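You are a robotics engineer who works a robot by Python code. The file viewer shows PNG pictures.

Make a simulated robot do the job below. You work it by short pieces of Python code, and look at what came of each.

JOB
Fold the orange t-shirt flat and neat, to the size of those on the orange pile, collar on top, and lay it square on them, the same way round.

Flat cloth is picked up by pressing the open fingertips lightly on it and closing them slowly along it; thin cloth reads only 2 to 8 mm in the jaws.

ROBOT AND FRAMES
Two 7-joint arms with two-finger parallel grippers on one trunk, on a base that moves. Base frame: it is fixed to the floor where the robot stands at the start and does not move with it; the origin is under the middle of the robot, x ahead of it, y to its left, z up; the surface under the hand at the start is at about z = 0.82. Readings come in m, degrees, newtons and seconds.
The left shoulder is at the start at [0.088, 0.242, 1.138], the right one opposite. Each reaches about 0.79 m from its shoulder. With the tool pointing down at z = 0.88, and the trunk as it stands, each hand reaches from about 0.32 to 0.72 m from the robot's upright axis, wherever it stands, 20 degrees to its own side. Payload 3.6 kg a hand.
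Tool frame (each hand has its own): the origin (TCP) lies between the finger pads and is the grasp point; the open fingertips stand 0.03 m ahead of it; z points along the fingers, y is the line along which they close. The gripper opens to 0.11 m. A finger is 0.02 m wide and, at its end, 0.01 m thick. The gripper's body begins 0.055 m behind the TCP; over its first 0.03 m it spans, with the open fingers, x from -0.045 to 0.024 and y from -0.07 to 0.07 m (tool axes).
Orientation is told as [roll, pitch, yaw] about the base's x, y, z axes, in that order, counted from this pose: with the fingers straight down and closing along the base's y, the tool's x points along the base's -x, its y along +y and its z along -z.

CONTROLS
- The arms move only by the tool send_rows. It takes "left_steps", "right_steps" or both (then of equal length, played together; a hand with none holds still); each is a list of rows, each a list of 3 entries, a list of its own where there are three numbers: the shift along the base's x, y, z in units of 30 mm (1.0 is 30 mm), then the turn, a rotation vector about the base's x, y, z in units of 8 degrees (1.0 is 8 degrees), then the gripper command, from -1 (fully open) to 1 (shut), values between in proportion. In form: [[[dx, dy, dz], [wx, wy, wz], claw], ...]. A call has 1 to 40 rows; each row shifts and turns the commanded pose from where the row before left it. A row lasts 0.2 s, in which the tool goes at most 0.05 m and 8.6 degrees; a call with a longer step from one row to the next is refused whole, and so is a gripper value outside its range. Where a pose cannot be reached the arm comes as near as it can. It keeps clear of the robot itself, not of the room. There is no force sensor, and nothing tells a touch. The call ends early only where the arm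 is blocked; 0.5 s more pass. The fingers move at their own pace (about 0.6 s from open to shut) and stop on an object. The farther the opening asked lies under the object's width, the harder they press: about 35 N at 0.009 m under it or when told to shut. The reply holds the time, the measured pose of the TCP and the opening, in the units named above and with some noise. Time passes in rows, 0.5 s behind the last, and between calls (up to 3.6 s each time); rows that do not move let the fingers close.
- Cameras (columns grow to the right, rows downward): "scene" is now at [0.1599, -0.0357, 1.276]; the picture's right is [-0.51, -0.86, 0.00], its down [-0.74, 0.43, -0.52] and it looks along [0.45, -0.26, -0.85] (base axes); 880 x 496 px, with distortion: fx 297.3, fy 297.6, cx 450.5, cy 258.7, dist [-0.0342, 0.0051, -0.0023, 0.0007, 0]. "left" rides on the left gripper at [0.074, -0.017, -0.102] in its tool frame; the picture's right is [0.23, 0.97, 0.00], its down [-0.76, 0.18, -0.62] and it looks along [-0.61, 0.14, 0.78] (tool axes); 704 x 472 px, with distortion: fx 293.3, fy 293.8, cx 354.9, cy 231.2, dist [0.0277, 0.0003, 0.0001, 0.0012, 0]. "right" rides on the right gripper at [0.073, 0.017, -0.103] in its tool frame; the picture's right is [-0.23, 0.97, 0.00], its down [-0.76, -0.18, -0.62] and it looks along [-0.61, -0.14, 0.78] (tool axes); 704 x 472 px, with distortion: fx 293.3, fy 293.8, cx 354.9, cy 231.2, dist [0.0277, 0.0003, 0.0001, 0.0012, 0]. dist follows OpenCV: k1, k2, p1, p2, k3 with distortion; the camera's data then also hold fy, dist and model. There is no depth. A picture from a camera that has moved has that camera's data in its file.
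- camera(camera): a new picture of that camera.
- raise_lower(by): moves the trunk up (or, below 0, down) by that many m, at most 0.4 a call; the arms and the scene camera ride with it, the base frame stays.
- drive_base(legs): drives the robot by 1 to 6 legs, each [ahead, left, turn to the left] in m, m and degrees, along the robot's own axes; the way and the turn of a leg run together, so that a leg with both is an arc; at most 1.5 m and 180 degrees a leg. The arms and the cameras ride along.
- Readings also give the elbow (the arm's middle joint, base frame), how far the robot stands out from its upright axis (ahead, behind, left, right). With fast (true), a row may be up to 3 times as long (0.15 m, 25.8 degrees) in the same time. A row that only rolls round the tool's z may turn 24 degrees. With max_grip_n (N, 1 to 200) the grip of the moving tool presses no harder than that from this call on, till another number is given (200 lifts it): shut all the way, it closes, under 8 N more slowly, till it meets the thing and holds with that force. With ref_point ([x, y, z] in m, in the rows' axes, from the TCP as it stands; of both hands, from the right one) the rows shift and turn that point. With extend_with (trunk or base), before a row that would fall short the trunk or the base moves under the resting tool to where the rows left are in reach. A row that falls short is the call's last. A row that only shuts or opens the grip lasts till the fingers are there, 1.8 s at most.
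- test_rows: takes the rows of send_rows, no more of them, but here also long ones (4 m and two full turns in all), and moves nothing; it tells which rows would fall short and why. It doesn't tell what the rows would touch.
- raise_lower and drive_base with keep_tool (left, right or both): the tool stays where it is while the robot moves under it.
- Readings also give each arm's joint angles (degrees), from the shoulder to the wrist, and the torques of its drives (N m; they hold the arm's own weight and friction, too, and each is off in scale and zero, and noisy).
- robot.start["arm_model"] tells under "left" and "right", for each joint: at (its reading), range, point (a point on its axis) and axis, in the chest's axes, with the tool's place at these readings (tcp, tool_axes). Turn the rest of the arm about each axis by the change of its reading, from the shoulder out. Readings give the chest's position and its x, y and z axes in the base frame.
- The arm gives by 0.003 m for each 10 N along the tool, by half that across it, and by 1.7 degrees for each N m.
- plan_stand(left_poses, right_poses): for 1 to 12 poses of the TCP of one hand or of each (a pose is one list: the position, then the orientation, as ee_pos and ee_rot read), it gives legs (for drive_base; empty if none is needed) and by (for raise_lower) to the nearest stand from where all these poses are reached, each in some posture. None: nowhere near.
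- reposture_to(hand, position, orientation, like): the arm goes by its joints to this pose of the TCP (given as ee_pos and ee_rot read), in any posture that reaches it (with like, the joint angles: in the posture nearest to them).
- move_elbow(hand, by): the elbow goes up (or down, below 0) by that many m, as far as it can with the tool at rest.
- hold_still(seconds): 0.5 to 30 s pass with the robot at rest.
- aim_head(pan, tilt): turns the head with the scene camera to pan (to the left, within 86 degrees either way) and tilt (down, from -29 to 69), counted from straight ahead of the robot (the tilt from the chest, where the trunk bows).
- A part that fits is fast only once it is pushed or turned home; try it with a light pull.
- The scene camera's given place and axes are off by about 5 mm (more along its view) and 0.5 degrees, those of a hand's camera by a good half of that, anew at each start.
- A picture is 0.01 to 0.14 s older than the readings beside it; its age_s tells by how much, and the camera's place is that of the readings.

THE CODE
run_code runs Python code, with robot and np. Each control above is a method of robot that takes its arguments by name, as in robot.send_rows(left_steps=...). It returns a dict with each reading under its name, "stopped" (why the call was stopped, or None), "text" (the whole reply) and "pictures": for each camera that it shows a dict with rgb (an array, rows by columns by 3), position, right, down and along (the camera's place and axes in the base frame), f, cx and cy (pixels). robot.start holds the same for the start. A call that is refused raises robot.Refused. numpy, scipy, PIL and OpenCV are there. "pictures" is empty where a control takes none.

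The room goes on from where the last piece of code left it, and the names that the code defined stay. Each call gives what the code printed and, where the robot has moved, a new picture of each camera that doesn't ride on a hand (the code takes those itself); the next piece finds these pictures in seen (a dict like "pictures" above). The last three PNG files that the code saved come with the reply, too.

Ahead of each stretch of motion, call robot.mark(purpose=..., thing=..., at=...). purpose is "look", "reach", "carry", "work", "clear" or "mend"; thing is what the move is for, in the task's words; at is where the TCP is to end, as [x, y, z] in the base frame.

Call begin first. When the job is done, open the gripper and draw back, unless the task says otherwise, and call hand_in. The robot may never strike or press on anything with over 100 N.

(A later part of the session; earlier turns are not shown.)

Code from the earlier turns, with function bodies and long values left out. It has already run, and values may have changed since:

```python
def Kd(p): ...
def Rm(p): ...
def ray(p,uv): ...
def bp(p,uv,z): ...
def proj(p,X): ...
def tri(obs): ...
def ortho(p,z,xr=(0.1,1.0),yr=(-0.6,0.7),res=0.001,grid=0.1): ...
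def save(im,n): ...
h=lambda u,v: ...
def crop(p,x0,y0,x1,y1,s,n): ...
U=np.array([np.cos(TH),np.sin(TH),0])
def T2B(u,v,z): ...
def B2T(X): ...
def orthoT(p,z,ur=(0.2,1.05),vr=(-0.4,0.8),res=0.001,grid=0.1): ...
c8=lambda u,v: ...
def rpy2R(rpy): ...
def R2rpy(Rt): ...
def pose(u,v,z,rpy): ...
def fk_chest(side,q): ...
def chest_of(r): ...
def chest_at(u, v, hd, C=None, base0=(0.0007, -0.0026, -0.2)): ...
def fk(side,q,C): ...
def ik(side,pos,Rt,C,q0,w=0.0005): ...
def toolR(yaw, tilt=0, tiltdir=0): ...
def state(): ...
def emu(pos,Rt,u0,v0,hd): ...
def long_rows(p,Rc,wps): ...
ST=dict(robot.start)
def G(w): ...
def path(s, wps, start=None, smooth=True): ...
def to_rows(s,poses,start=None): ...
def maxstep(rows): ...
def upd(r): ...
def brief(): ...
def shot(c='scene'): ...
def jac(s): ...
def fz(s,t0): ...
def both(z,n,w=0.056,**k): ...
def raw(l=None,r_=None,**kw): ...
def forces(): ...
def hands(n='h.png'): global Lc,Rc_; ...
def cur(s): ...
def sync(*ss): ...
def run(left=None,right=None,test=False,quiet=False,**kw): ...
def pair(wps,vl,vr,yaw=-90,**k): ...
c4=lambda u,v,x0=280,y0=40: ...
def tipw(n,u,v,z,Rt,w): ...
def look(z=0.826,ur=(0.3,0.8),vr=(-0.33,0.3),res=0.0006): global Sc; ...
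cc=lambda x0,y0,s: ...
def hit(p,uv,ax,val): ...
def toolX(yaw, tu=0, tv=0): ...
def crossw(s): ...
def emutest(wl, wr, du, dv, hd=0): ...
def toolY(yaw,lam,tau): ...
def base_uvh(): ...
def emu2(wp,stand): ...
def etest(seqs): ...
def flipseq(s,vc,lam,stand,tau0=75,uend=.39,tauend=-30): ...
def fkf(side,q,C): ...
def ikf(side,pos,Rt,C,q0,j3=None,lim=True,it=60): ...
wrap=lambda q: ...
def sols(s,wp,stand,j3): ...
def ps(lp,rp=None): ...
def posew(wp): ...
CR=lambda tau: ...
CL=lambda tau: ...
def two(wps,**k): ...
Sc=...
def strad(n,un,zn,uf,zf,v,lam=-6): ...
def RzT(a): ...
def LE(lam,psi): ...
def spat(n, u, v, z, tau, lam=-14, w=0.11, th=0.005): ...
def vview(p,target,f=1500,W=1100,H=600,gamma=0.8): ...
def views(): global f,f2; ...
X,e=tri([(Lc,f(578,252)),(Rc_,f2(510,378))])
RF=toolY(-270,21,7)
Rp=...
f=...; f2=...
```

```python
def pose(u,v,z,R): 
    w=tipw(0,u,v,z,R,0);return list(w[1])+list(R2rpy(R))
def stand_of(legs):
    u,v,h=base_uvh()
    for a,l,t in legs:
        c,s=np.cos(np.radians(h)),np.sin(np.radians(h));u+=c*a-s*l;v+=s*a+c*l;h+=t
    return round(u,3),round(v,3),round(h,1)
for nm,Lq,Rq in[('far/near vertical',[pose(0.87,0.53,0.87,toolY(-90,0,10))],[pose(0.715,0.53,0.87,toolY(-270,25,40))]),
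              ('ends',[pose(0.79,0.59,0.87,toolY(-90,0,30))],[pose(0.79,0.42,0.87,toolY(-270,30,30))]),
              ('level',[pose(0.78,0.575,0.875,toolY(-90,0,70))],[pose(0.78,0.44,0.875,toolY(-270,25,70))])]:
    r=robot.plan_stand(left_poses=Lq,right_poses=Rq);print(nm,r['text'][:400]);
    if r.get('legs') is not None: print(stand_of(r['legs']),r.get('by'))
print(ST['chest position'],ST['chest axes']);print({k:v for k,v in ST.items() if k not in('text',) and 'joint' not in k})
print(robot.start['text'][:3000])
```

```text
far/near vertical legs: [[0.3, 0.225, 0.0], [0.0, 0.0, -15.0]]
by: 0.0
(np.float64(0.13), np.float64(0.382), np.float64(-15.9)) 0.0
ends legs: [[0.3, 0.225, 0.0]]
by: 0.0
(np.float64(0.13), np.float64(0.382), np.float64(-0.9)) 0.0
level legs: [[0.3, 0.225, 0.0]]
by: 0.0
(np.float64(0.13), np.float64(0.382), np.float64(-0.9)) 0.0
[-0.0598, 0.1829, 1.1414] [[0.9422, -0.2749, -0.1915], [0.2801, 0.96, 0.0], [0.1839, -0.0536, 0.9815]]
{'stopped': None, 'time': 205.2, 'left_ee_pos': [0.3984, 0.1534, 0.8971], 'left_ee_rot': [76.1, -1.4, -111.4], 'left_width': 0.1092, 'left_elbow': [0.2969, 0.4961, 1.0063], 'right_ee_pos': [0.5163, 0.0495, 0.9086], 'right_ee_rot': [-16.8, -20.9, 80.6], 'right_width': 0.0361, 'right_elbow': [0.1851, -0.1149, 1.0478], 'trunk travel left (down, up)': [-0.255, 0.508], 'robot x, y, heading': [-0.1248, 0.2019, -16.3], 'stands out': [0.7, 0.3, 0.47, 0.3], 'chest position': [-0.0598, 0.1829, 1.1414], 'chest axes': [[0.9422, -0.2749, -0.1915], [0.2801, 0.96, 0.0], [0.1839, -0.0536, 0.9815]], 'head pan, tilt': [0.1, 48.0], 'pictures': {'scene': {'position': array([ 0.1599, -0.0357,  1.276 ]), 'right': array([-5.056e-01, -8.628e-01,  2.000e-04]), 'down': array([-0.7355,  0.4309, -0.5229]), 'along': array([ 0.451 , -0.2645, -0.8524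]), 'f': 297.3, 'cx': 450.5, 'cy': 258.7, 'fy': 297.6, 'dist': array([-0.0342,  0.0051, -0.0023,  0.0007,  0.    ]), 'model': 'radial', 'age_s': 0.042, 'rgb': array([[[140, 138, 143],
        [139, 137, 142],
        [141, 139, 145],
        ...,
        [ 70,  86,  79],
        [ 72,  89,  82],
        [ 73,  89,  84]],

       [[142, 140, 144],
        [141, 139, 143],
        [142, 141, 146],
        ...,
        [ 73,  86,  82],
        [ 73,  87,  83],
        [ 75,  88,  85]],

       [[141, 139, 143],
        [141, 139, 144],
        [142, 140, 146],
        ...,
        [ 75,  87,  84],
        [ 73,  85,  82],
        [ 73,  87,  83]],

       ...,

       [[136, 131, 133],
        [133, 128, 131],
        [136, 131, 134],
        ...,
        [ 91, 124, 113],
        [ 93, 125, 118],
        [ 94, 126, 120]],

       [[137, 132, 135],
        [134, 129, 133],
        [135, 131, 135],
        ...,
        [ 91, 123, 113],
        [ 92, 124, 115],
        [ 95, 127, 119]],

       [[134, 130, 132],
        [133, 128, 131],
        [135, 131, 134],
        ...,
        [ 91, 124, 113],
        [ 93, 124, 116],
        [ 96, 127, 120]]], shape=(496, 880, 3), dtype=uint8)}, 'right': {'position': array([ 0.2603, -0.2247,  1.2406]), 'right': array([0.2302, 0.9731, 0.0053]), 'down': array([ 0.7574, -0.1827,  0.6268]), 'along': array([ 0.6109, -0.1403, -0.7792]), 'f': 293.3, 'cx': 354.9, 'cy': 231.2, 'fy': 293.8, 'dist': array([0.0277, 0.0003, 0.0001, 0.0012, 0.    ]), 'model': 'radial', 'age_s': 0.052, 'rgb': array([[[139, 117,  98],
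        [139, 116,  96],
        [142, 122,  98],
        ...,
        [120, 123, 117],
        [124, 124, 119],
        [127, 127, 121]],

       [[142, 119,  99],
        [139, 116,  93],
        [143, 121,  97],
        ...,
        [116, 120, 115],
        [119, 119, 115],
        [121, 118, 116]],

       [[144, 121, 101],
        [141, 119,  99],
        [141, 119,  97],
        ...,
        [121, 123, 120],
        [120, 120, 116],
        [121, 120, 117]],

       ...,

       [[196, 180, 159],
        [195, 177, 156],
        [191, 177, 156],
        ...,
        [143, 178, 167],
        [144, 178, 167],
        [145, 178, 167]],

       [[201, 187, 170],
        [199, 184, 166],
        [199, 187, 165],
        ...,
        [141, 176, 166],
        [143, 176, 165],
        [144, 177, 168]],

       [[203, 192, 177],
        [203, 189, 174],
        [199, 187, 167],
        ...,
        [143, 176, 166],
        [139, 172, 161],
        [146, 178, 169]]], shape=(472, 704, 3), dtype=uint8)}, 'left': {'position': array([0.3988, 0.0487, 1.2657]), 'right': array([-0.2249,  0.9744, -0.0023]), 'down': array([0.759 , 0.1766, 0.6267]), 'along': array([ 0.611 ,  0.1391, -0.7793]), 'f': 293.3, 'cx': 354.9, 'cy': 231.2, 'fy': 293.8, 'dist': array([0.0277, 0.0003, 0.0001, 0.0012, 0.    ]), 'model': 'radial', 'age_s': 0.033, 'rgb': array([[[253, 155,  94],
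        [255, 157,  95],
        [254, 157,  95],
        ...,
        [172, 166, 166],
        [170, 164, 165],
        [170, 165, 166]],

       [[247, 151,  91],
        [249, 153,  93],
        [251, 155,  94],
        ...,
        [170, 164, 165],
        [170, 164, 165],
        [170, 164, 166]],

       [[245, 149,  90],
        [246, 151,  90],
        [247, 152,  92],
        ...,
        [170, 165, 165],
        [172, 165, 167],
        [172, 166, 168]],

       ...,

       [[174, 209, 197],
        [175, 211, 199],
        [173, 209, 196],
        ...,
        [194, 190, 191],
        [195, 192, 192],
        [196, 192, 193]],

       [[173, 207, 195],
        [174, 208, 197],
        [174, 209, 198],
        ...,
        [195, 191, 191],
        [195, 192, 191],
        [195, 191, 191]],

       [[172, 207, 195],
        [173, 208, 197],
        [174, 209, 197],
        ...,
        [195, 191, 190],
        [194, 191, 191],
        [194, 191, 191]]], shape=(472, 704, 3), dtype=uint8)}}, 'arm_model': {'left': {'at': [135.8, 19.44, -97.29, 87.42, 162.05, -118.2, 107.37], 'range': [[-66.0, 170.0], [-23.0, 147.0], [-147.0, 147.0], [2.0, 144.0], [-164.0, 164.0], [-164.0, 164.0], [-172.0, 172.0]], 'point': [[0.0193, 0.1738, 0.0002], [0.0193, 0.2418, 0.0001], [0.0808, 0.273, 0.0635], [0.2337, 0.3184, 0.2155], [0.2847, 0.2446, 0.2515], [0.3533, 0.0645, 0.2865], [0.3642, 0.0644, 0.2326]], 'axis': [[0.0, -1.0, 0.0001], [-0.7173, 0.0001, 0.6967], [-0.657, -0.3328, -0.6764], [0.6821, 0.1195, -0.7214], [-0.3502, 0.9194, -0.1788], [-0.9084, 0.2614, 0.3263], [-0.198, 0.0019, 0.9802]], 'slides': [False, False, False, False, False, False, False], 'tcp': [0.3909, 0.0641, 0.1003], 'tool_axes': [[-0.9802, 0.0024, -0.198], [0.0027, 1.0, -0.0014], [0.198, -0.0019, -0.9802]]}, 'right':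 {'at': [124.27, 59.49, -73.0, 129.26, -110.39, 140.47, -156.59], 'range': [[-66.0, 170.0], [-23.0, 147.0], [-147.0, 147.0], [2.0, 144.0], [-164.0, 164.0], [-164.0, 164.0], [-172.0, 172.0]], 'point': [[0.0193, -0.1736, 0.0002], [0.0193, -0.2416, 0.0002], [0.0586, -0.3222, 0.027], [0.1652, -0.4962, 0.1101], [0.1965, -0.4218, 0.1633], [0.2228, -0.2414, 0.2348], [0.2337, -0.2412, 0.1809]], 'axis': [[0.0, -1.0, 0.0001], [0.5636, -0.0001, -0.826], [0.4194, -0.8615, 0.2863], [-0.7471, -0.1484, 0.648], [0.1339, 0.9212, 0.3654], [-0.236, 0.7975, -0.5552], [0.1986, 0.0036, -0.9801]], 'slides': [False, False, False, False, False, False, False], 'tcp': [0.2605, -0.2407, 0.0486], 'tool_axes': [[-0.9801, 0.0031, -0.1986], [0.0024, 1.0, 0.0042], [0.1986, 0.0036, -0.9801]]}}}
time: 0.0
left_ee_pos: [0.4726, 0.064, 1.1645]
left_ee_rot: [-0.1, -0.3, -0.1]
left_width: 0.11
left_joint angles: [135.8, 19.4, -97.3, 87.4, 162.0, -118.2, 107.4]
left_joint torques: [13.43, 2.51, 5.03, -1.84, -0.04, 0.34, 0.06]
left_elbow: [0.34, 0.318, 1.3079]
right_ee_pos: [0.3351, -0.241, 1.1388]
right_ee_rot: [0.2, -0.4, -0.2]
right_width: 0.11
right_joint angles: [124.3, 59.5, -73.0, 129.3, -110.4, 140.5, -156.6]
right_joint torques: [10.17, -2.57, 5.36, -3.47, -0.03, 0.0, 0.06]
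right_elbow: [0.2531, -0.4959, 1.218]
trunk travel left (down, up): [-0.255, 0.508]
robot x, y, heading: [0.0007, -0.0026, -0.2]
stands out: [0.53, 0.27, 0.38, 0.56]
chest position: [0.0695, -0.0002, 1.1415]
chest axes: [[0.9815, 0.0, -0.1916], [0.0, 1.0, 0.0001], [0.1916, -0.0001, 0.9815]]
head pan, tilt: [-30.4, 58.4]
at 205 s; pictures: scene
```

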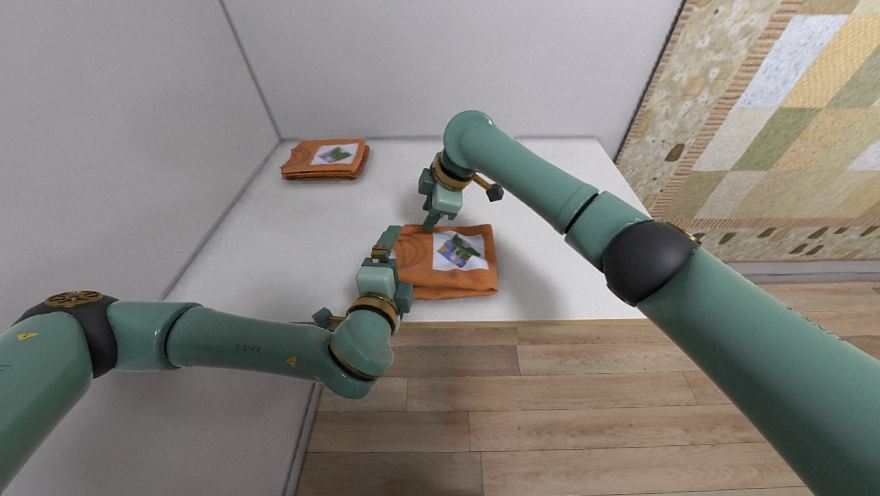

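```python
T0={s:np.array(ST[s+'_joint torques']) for s in('left','right')}
RA=toolY(-270,20,0)
Rp=path('right',[tipw(3,0.447,0.172,0.872,toolY(-270,21,6),0.03),tipw(5,0.435,0.165,0.848,toolY(-270,20,1),0.03),tipw(7,0.435,0.165,0.8335,RA,0.03),tipw(16,0.435,0.165,0.8335,RA,0.03)])
Lp=path('left',[spat(7,0.357,0.25,0.8315,76,-6),spat(8,0.357,0.252,0.833,76,-6),spat(13,0.360,0.298,0.834,78,-4),spat(16,0.325,0.305,0.85,82,-2)])
if run(Lp,Rp,test=True):
    robot.mark(purpose='reach',thing='orange t-shirt: press it to slide it to the table edge',at=Rp[-1][0].tolist())
    run(Lp,Rp);forces()
    look(0.84,(0.25,0.60),(0.0,0.35),0.0005)
    im,f=vview(Lc,(0.37,0.22,0.84),f=1600,gamma=0.8);save(im,'c1.png')
```

```text
{'left_steps': (0.02, 1.9), 'right_steps': (0.0209, 4.42)} every row is in reach
left uvz [0.3042 0.3067 0.9134] rpy [81.7, -0.5, -107.6] w 0.1096 q [68.9, 44.5, -103.4, 133.1, 3.7, -112.4, 46.2] elb [0.122 0.597 1.003]
right uvz [0.436  0.1543 0.8638] rpy [-0.4, -20.2, 74.6] w 0.0304 q [78.2, 4.5, -62.3, 54.6, 101.6, -98.7, -18.3] elb [ 0.203 -0.085  1.029]
t 208.7 stopped None
[([0.3042, 0.3067, 0.9134], -0.1, 0.1096), ([0.436, 0.1543, 0.8638], 7.5, 0.0304)] 208.7
at 209 s; pictures: scene, h.png, os.png, c1.png
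```

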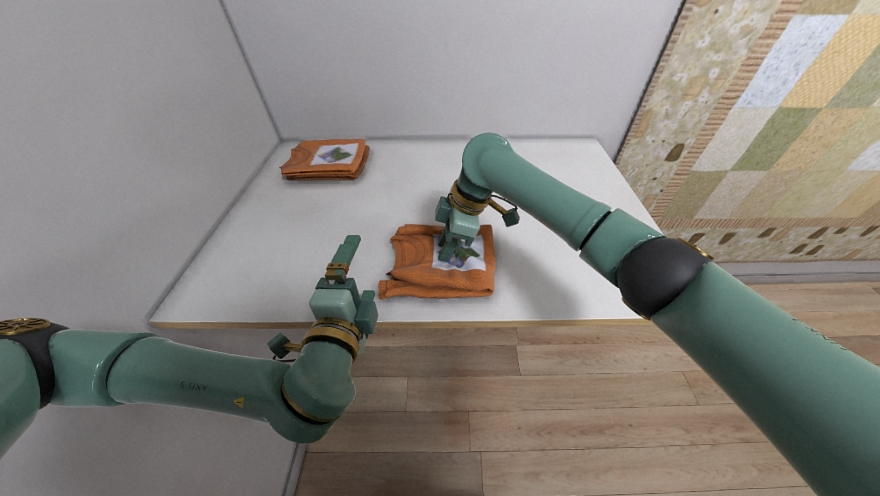

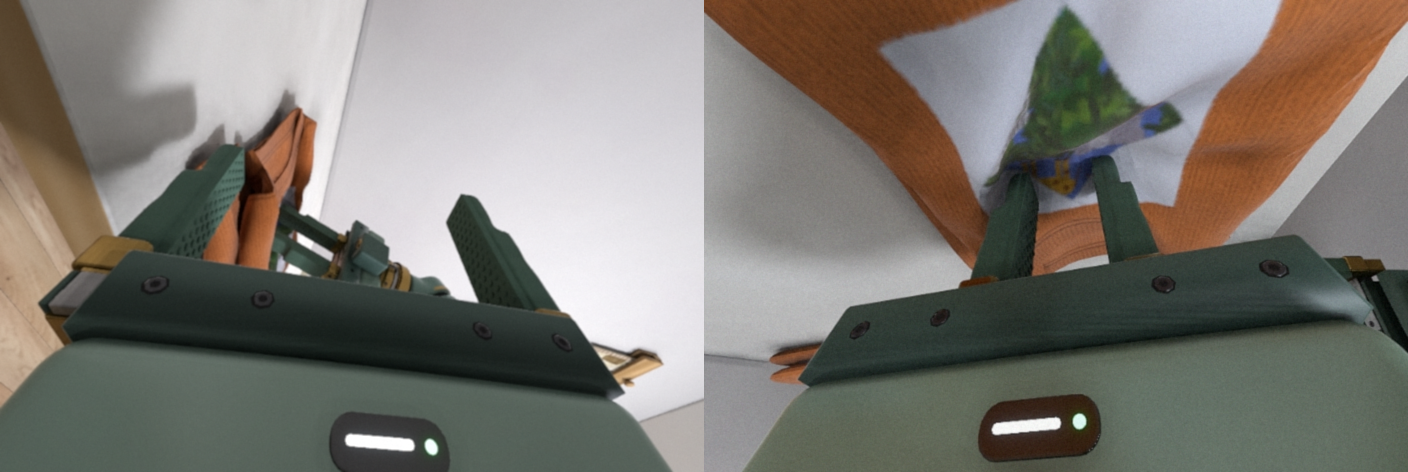

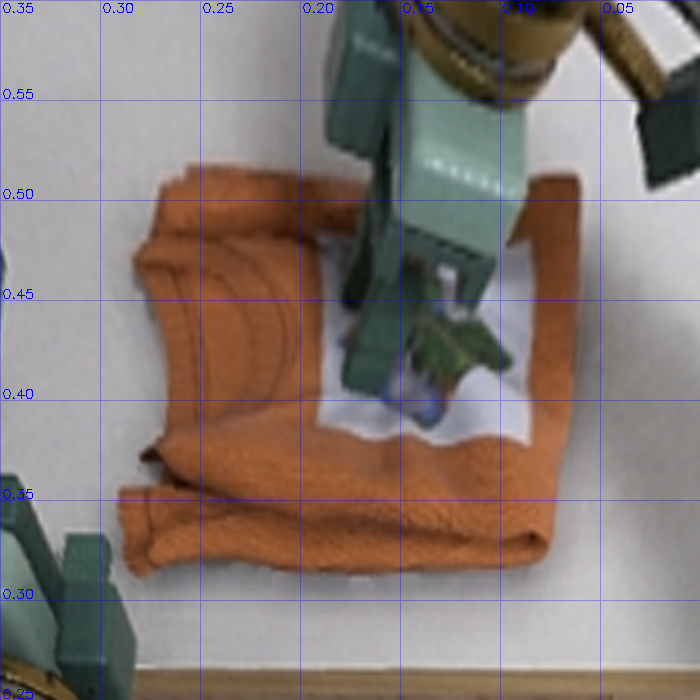

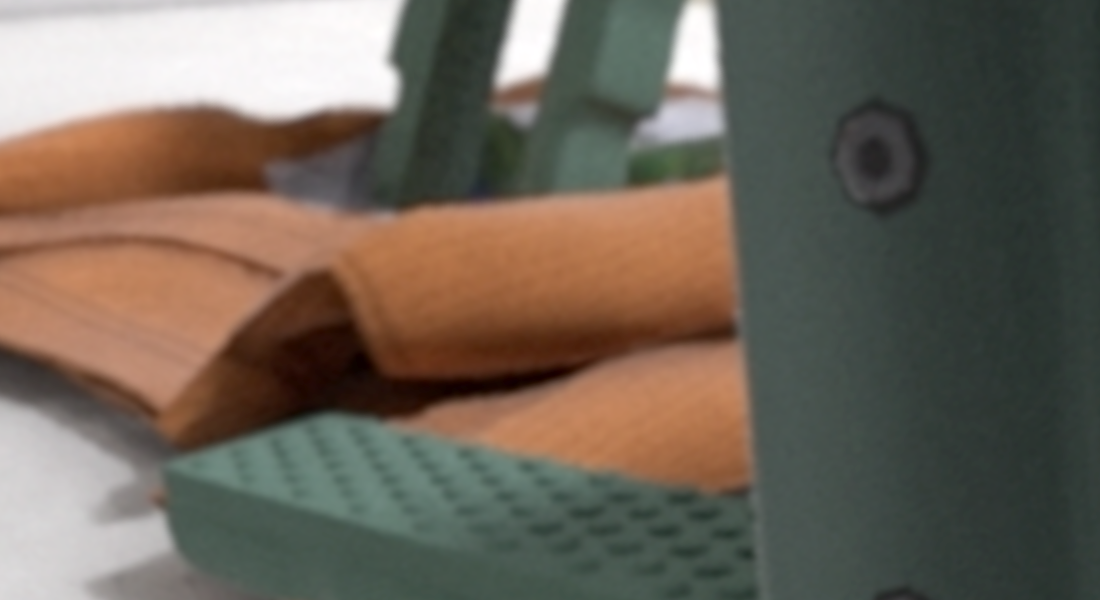

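```python
Lp=path('left',[spat(3,0.334,0.279,0.852,77,-4),spat(6,0.340,0.275,0.8305,74,-5),spat(12,0.349,0.249,0.8305,74,-6)])
if run(Lp,test=True):
    robot.mark(purpose='mend',thing='orange t-shirt: slide the hem corner back under the shoulder',at=Lp[-1][0].tolist())
    run(Lp);forces()
    look(0.84,(0.25,0.60),(0.0,0.35),0.0005)
    im,f=vview(Lc,(0.36,0.24,0.84),f=1200,gamma=0.8);save(im,'c1.png')
```

```text
{'left_steps': (0.0132, 2.19)} every row is in reach
left uvz [0.3368 0.2531 0.8962] rpy [74.3, -1.7, -111.3] w 0.1093 q [72.1, 35.9, -100.3, 124.8, 12.8, -104.0, 41.3] elb [0.152 0.557 1.003]
right uvz [0.4358 0.1543 0.8638] rpy [-0.4, -20.2, 74.6] w 0.0305 q [78.2, 4.5, -62.3, 54.5, 101.6, -98.7, -18.3] elb [ 0.203 -0.085  1.029]
t 211.4 stopped None
[([0.3368, 0.2531, 0.8962], -1.7, 0.1093), ([0.4358, 0.1543, 0.8638], 7.5, 0.0305)] 211.4
at 211 s; pictures: scene, h.png, os.png, c1.png
```

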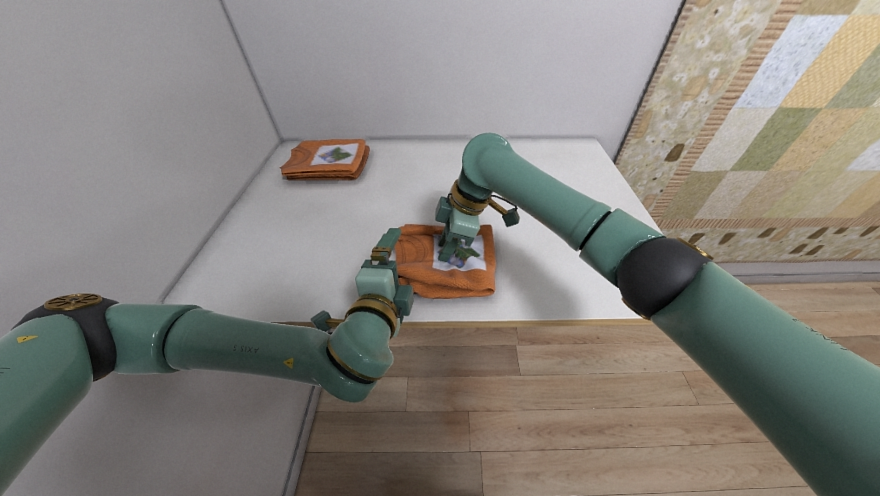

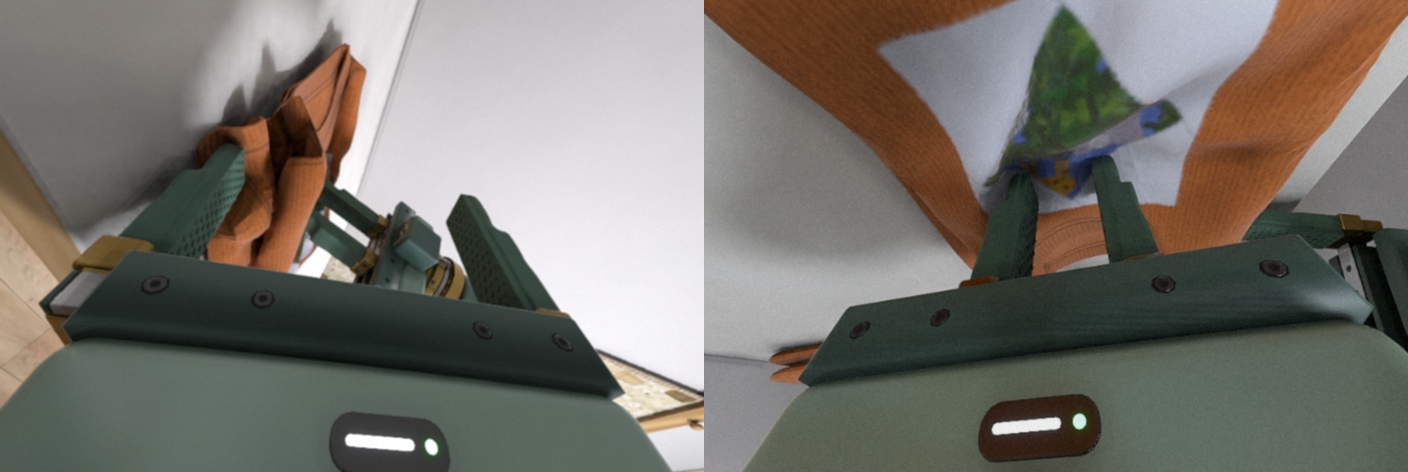

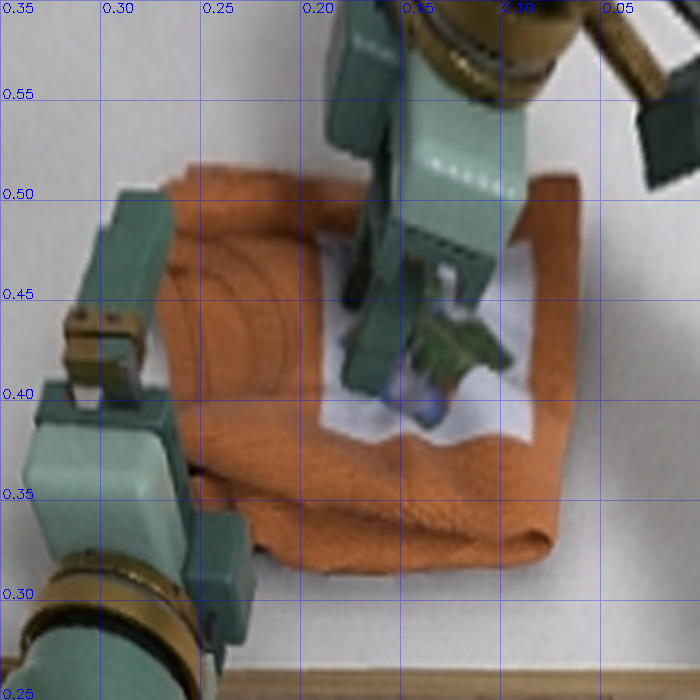

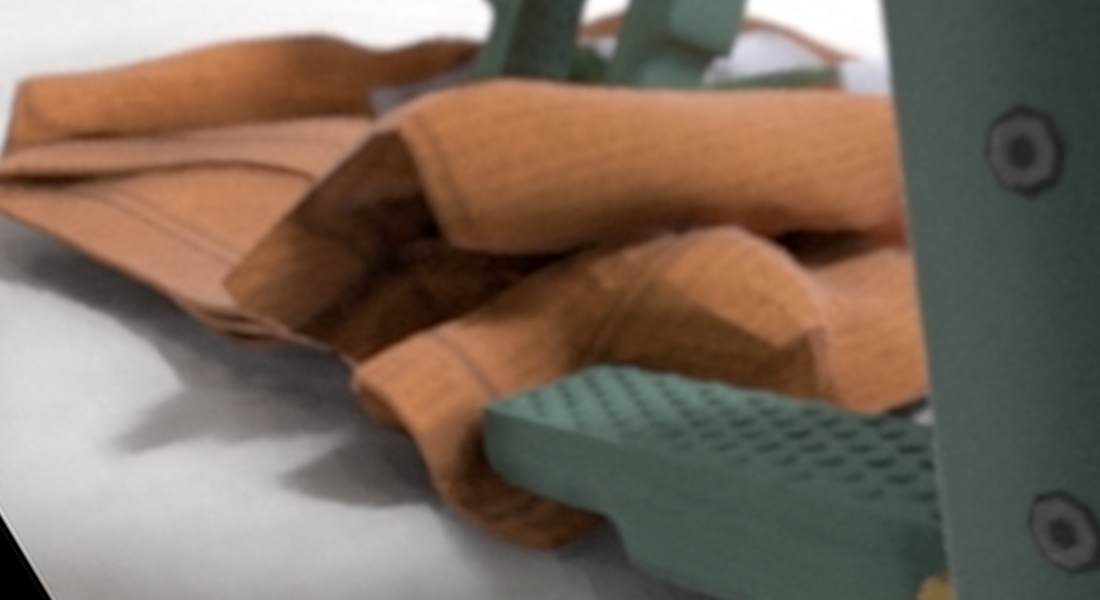

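```python
Lp=path('left',[spat(4,0.348,0.262,0.8305,74,-6),spat(6,0.343,0.262,0.848,74,-6),spat(8,0.348,0.252,0.880,74,-6),spat(11,0.392,0.234,0.878,74,-6),spat(14,0.397,0.232,0.847,74,-6),spat(20,0.362,0.232,0.843,74,-6),spat(23,0.345,0.234,0.880,76,-5),spat(26,0.305,0.238,0.885,80,-3)])
if run(Lp,test=True):
    robot.mark(purpose='work',thing='orange t-shirt: smooth the near shoulder flat',at=Lp[19][0].tolist())
    run(Lp);forces()
    look(0.84,(0.25,0.60),(0.0,0.35),0.0005)
    im,f=vview(Lc,(0.37,0.21,0.84),f=1400,gamma=0.8);save(im,'c1.png')
```

```text
{'left_steps': (0.0209, 1.82)} every row is in reach
left uvz [0.286  0.2404 0.949 ] rpy [80.1, -0.6, -108.5] w 0.1096 q [65.7, 31.5, -94.6, 135.3, 16.6, -127.0, 42.3] elb [0.147 0.536 0.973]
right uvz [0.4358 0.1544 0.8638] rpy [-0.4, -20.2, 74.7] w 0.0305 q [78.2, 4.5, -62.3, 54.6, 101.7, -98.7, -18.2] elb [ 0.203 -0.085  1.029]
t 217.1 stopped None
[([0.286, 0.2404, 0.949], -2.2, 0.1096), ([0.4358, 0.1544, 0.8638], 7.5, 0.0305)] 217.1
at 217 s; pictures: scene, h.png, os.png, c1.png
```

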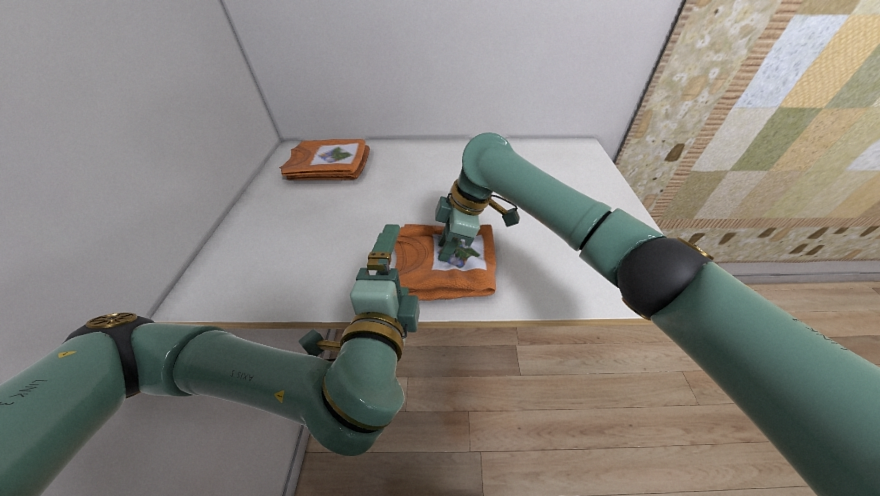

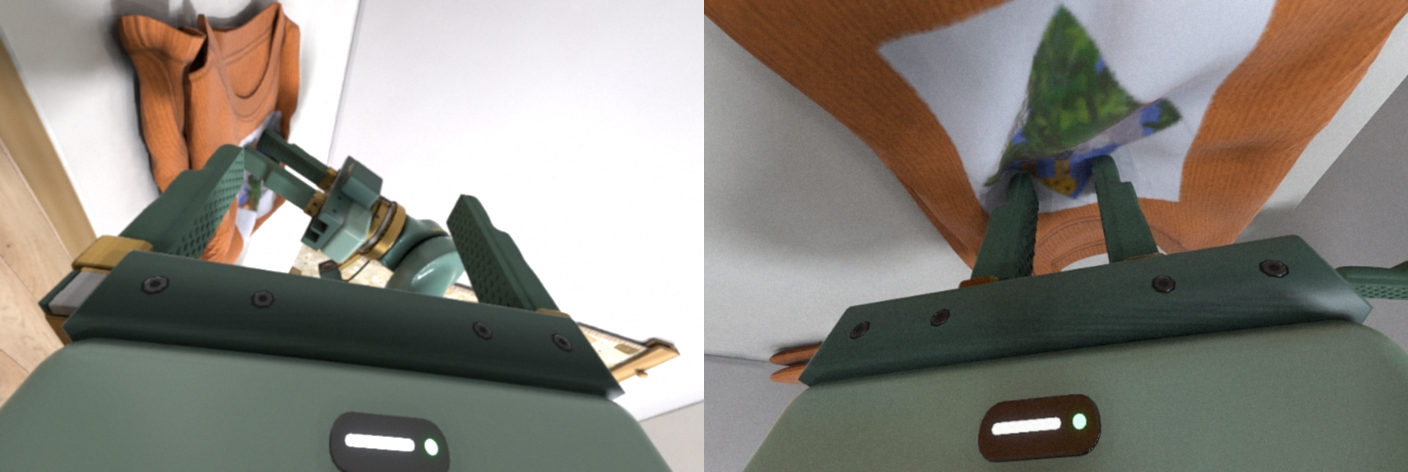

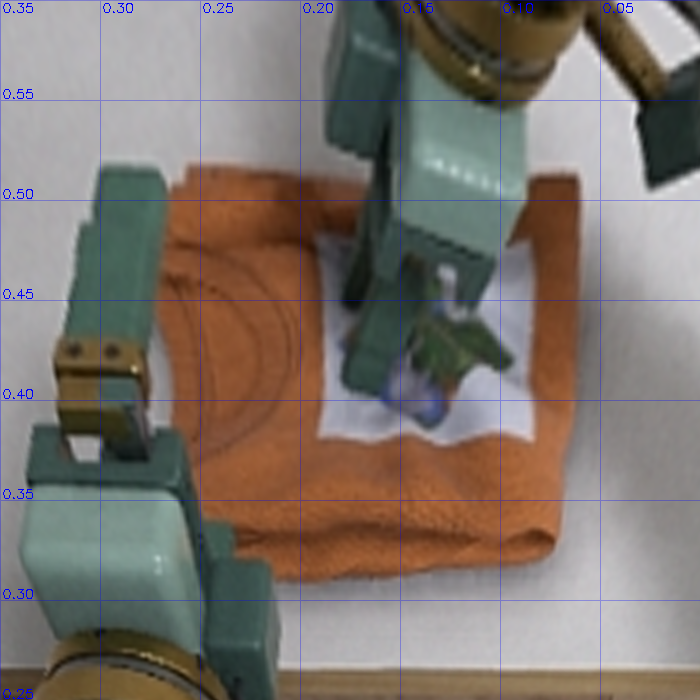

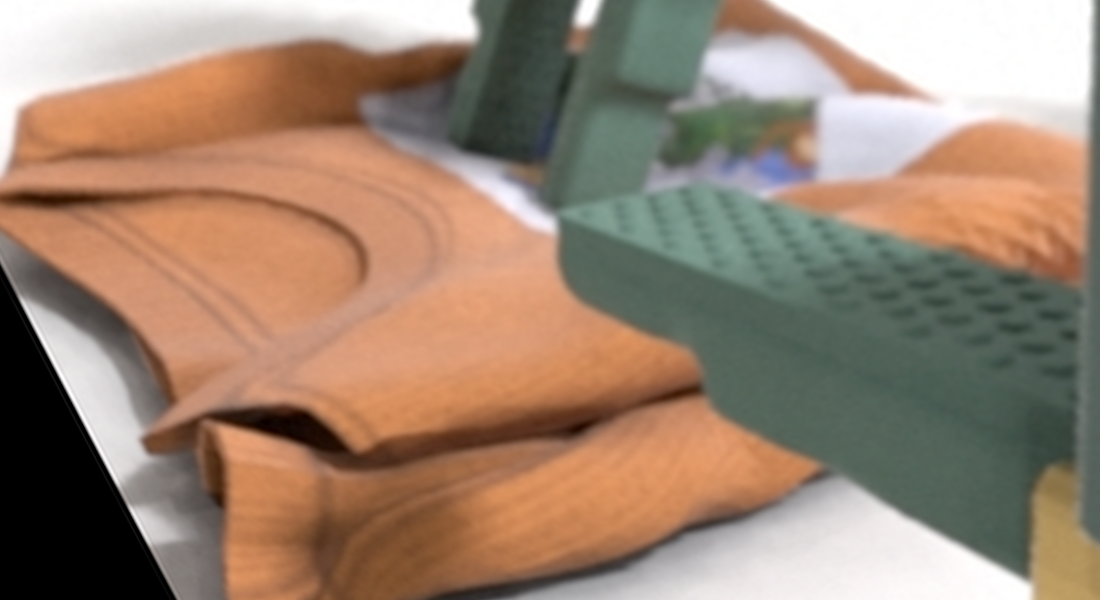

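```python
save(orthoT(Lc,0.83,(0.28,0.54),(0.05,0.32),0.0003,0.02),'ol.png')
print(B2T(Lc['position']))
```

```text
[0.18612491 0.32105392 0.9481    ]
at 217 s; pictures: ol.png
```

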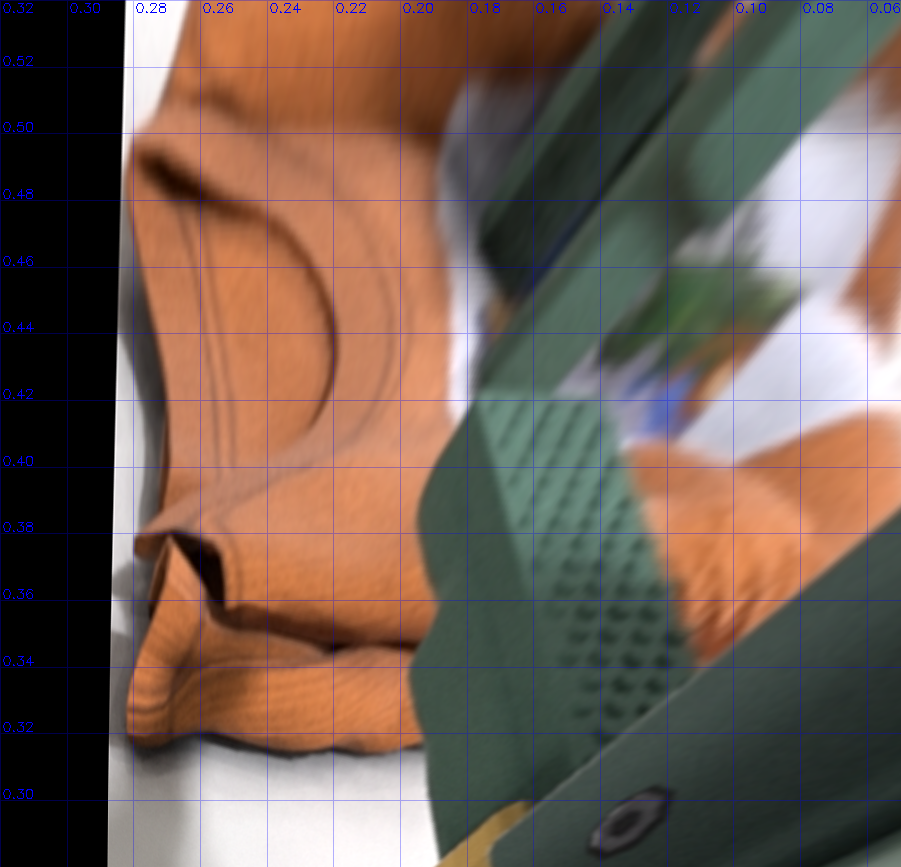

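```python
b0=base_uvh();tgt=np.array(ST['right_ee_pos'])-0.122*U
robot.mark(purpose='work',thing='orange t-shirt: slide it over the table edge',at=tgt.tolist())
r=robot.drive_base(legs=[[-0.124,-0.002,0]]);upd(r);print(r['stopped'],b0,base_uvh());brief();forces()
sync()
look(0.835,(0.12,0.47),(0.0,0.35),0.0005)
im,f=vview(Lc,(0.25,0.21,0.82),f=1000,gamma=0.8);save(im,'c1.png')
```

```text
None (np.float64(-0.17393488656900363), np.float64(0.1615094586525131), np.float64(-0.9000000000000021)) (np.float64(-0.3049553486095248), np.float64(0.1600642850683537), np.float64(-1.1000000000000014))
left uvz [0.1575 0.2383 0.9496] rpy [80.1, -0.7, -108.8] w 0.1096 q [65.8, 31.5, -94.6, 135.4, 16.7, -127.1, 42.3] elb [0.021 0.535 0.973]
right uvz [0.3068 0.1522 0.8641] rpy [-0.1, -20.0, 74.3] w 0.0298 q [78.4, 4.2, -62.3, 53.9, 101.9, -99.1, -18.3] elb [ 0.074 -0.084  1.03 ]
t 218.6 stopped None
[([0.1575, 0.2383, 0.9496], -1.1, 0.1096), ([0.3068, 0.1522, 0.8641], 6.0, 0.0298)] 218.6
at 219 s; pictures: scene, h.png, os.png, c1.png
```

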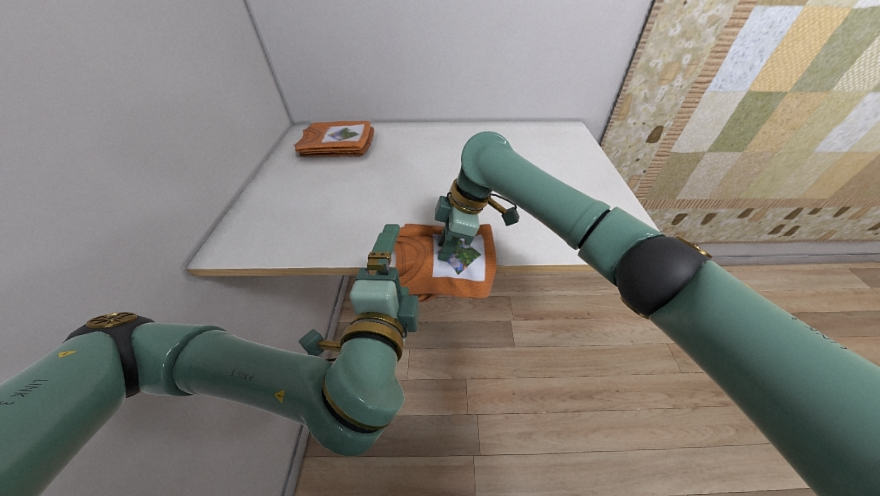

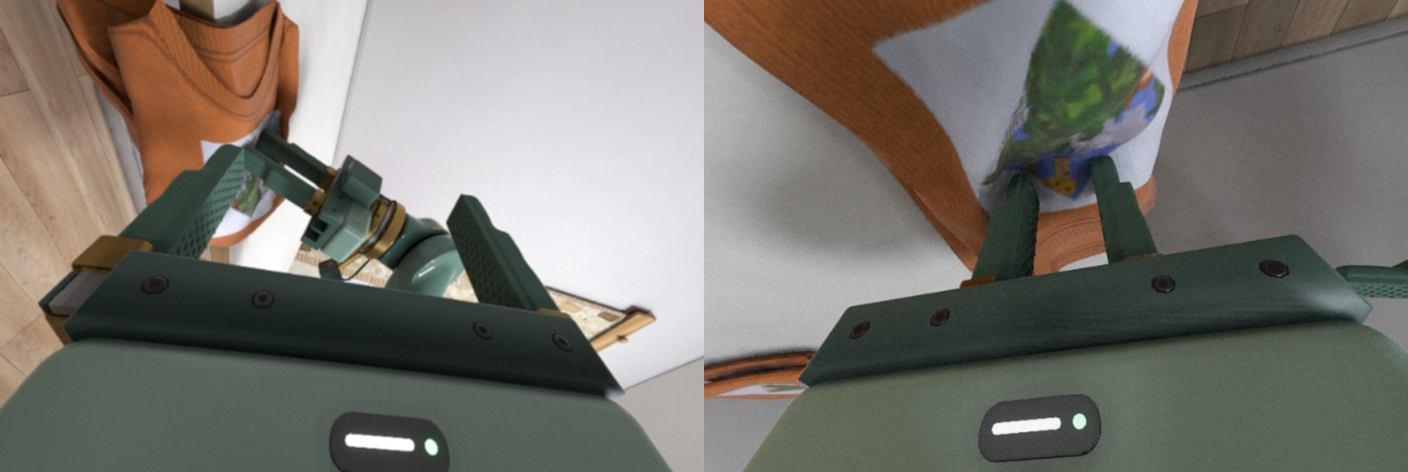

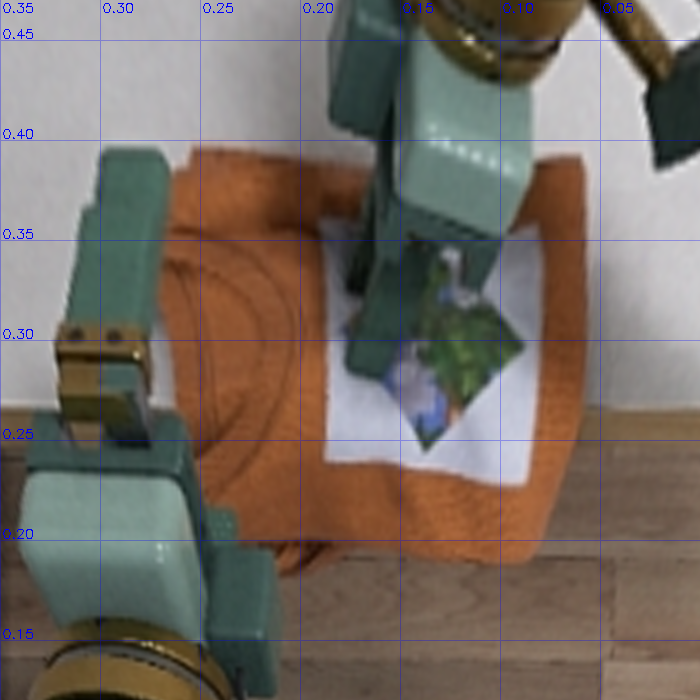

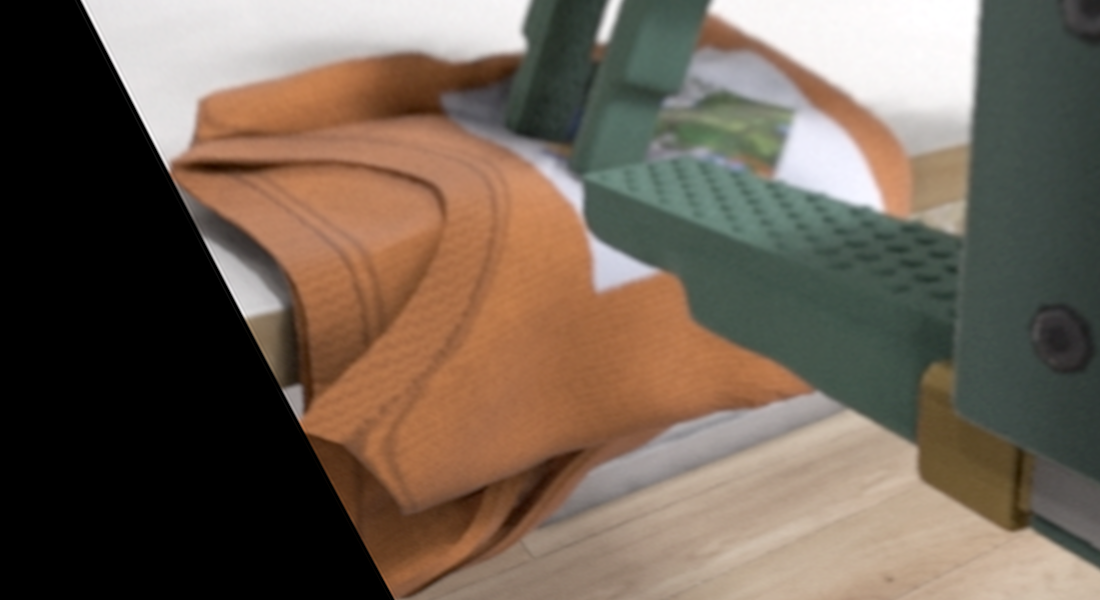

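```python
crop(Lc,20,0,340,260,4,'c1.png');crop(Sc,370,210,520,320,7,'c2.png');Lh=Lc;Sh=Sc
print(B2T(Lc['position']))
a=cc(20,0,4)
```

```text
[0.05789339 0.31965088 0.9486    ]
at 219 s; pictures: c1.png, c2.png
```

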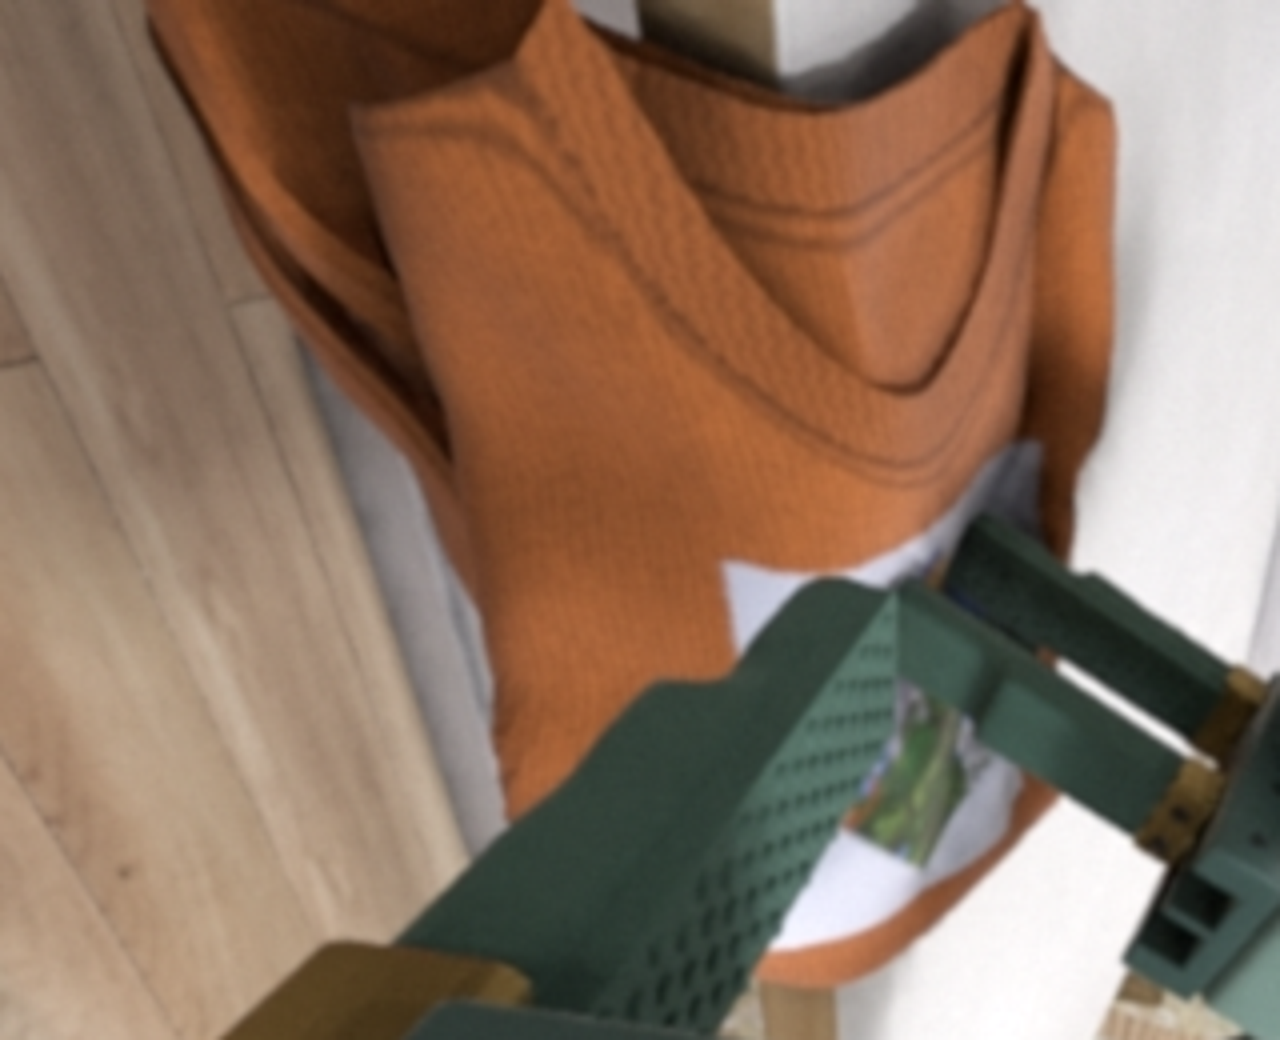

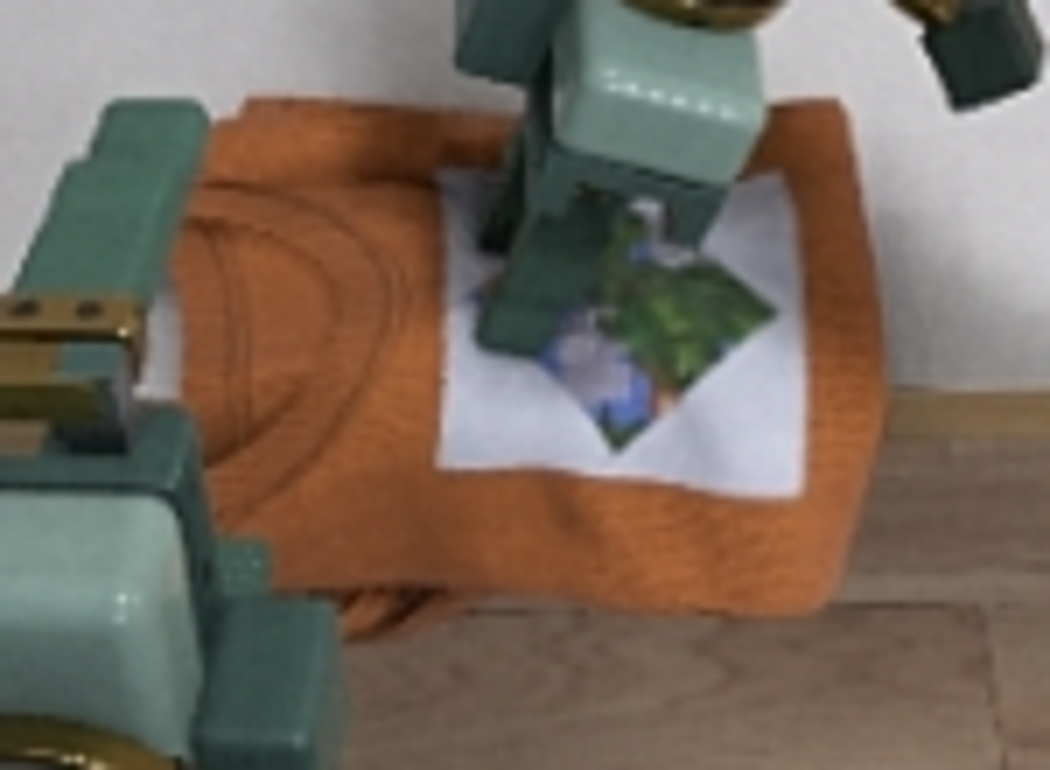

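```python
def tcpw(n,u,v,z,R,w): return (n,T2B(u,v,z),R,w)
def predict(side,wps,stand=None,q=None,j3=None):
    C_=chest_at(*(base_uvh() if stand is None else stand));q=np.array(ST[side+'_joint angles']) if q is None else q
    for w in wps:
        q,e,el=ikf(side,w[1],w[2],C_,q,j3);print(side,B2T(w[1]).round(3),q.round(0),round(e,4),el.round(3))
    return q
W=[tcpw(4,0.145,0.268,0.89,toolY(-90,-11,83),0.08),tcpw(9,0.15,0.30,0.81,toolY(-90,-20,86),0.04)]
predict('left',W)
Lp=path('left',W);run(Lp,test=True)
```

```text
left [0.145 0.268 0.89 ] [  70.   40. -113.  132.   -5. -110.   50.] 0.0 [0.004 0.578 0.996]
left [0.15 0.3  0.81] [  71.   43. -127.  116.  -28.  -95.   63.] 0.0 [-0.006  0.592  1.   ]
{'left_steps': (0.0227, 2.66)} every row is in reach
at 220 s; pictures: scene
```

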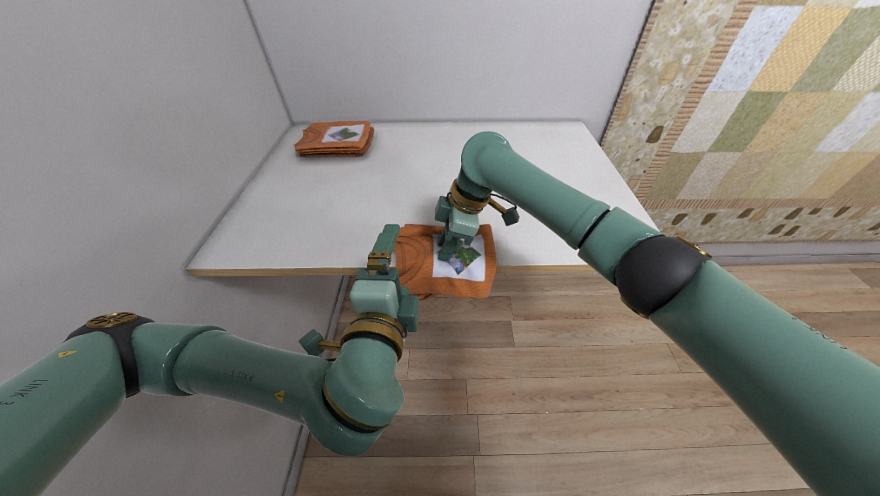

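```python
W=[tcpw(4,0.148,0.272,0.885,toolY(-90,-14,83),0.08),tcpw(10,0.162,0.315,0.795,toolY(-90,-28,88),0.035)]
predict('left',W)
Lp=path('left',W)
if run(Lp,test=True):
    robot.mark(purpose='mend',thing='orange t-shirt: the side panel that fell open',at=Lp[-1][0].tolist())
    run(Lp)
    look(0.80,(0.12,0.47),(0.0,0.35),0.0005)
    im,f=vview(Lc,(0.26,0.25,0.775),f=1100,W=1100,H=900,gamma=0.75);save(im,'c1.png');print(B2T(Lc['position']))
```

```text
left [0.148 0.272 0.885] [  72.   42. -116.  131.   -9. -104.   50.] 0.0 [0.003 0.587 1.008]
left [0.162 0.315 0.795] [  74.   45. -132.  109.  -42.  -86.   70.] 0.0 [-0.007  0.601  1.013]
{'left_steps': (0.0242, 3.62)} every row is in reach
left uvz [0.1622 0.3152 0.7949] rpy [88.0, -0.8, -133.5] w 0.0346 q [70.1, 47.3, -126.0, 110.0, -45.3, -81.1, 66.5] elb [-0.018  0.611  1.005]
right uvz [0.3079 0.152  0.8645] rpy [0.1, -19.9, 74.2] w 0.0296 q [78.6, 4.1, -62.3, 53.9, 102.2, -99.4, -18.0] elb [ 0.075 -0.084  1.03 ]
t 222.8 stopped None
[0.10560717 0.429983   0.7796    ]
at 223 s; pictures: scene, h.png, os.png, c1.png
```

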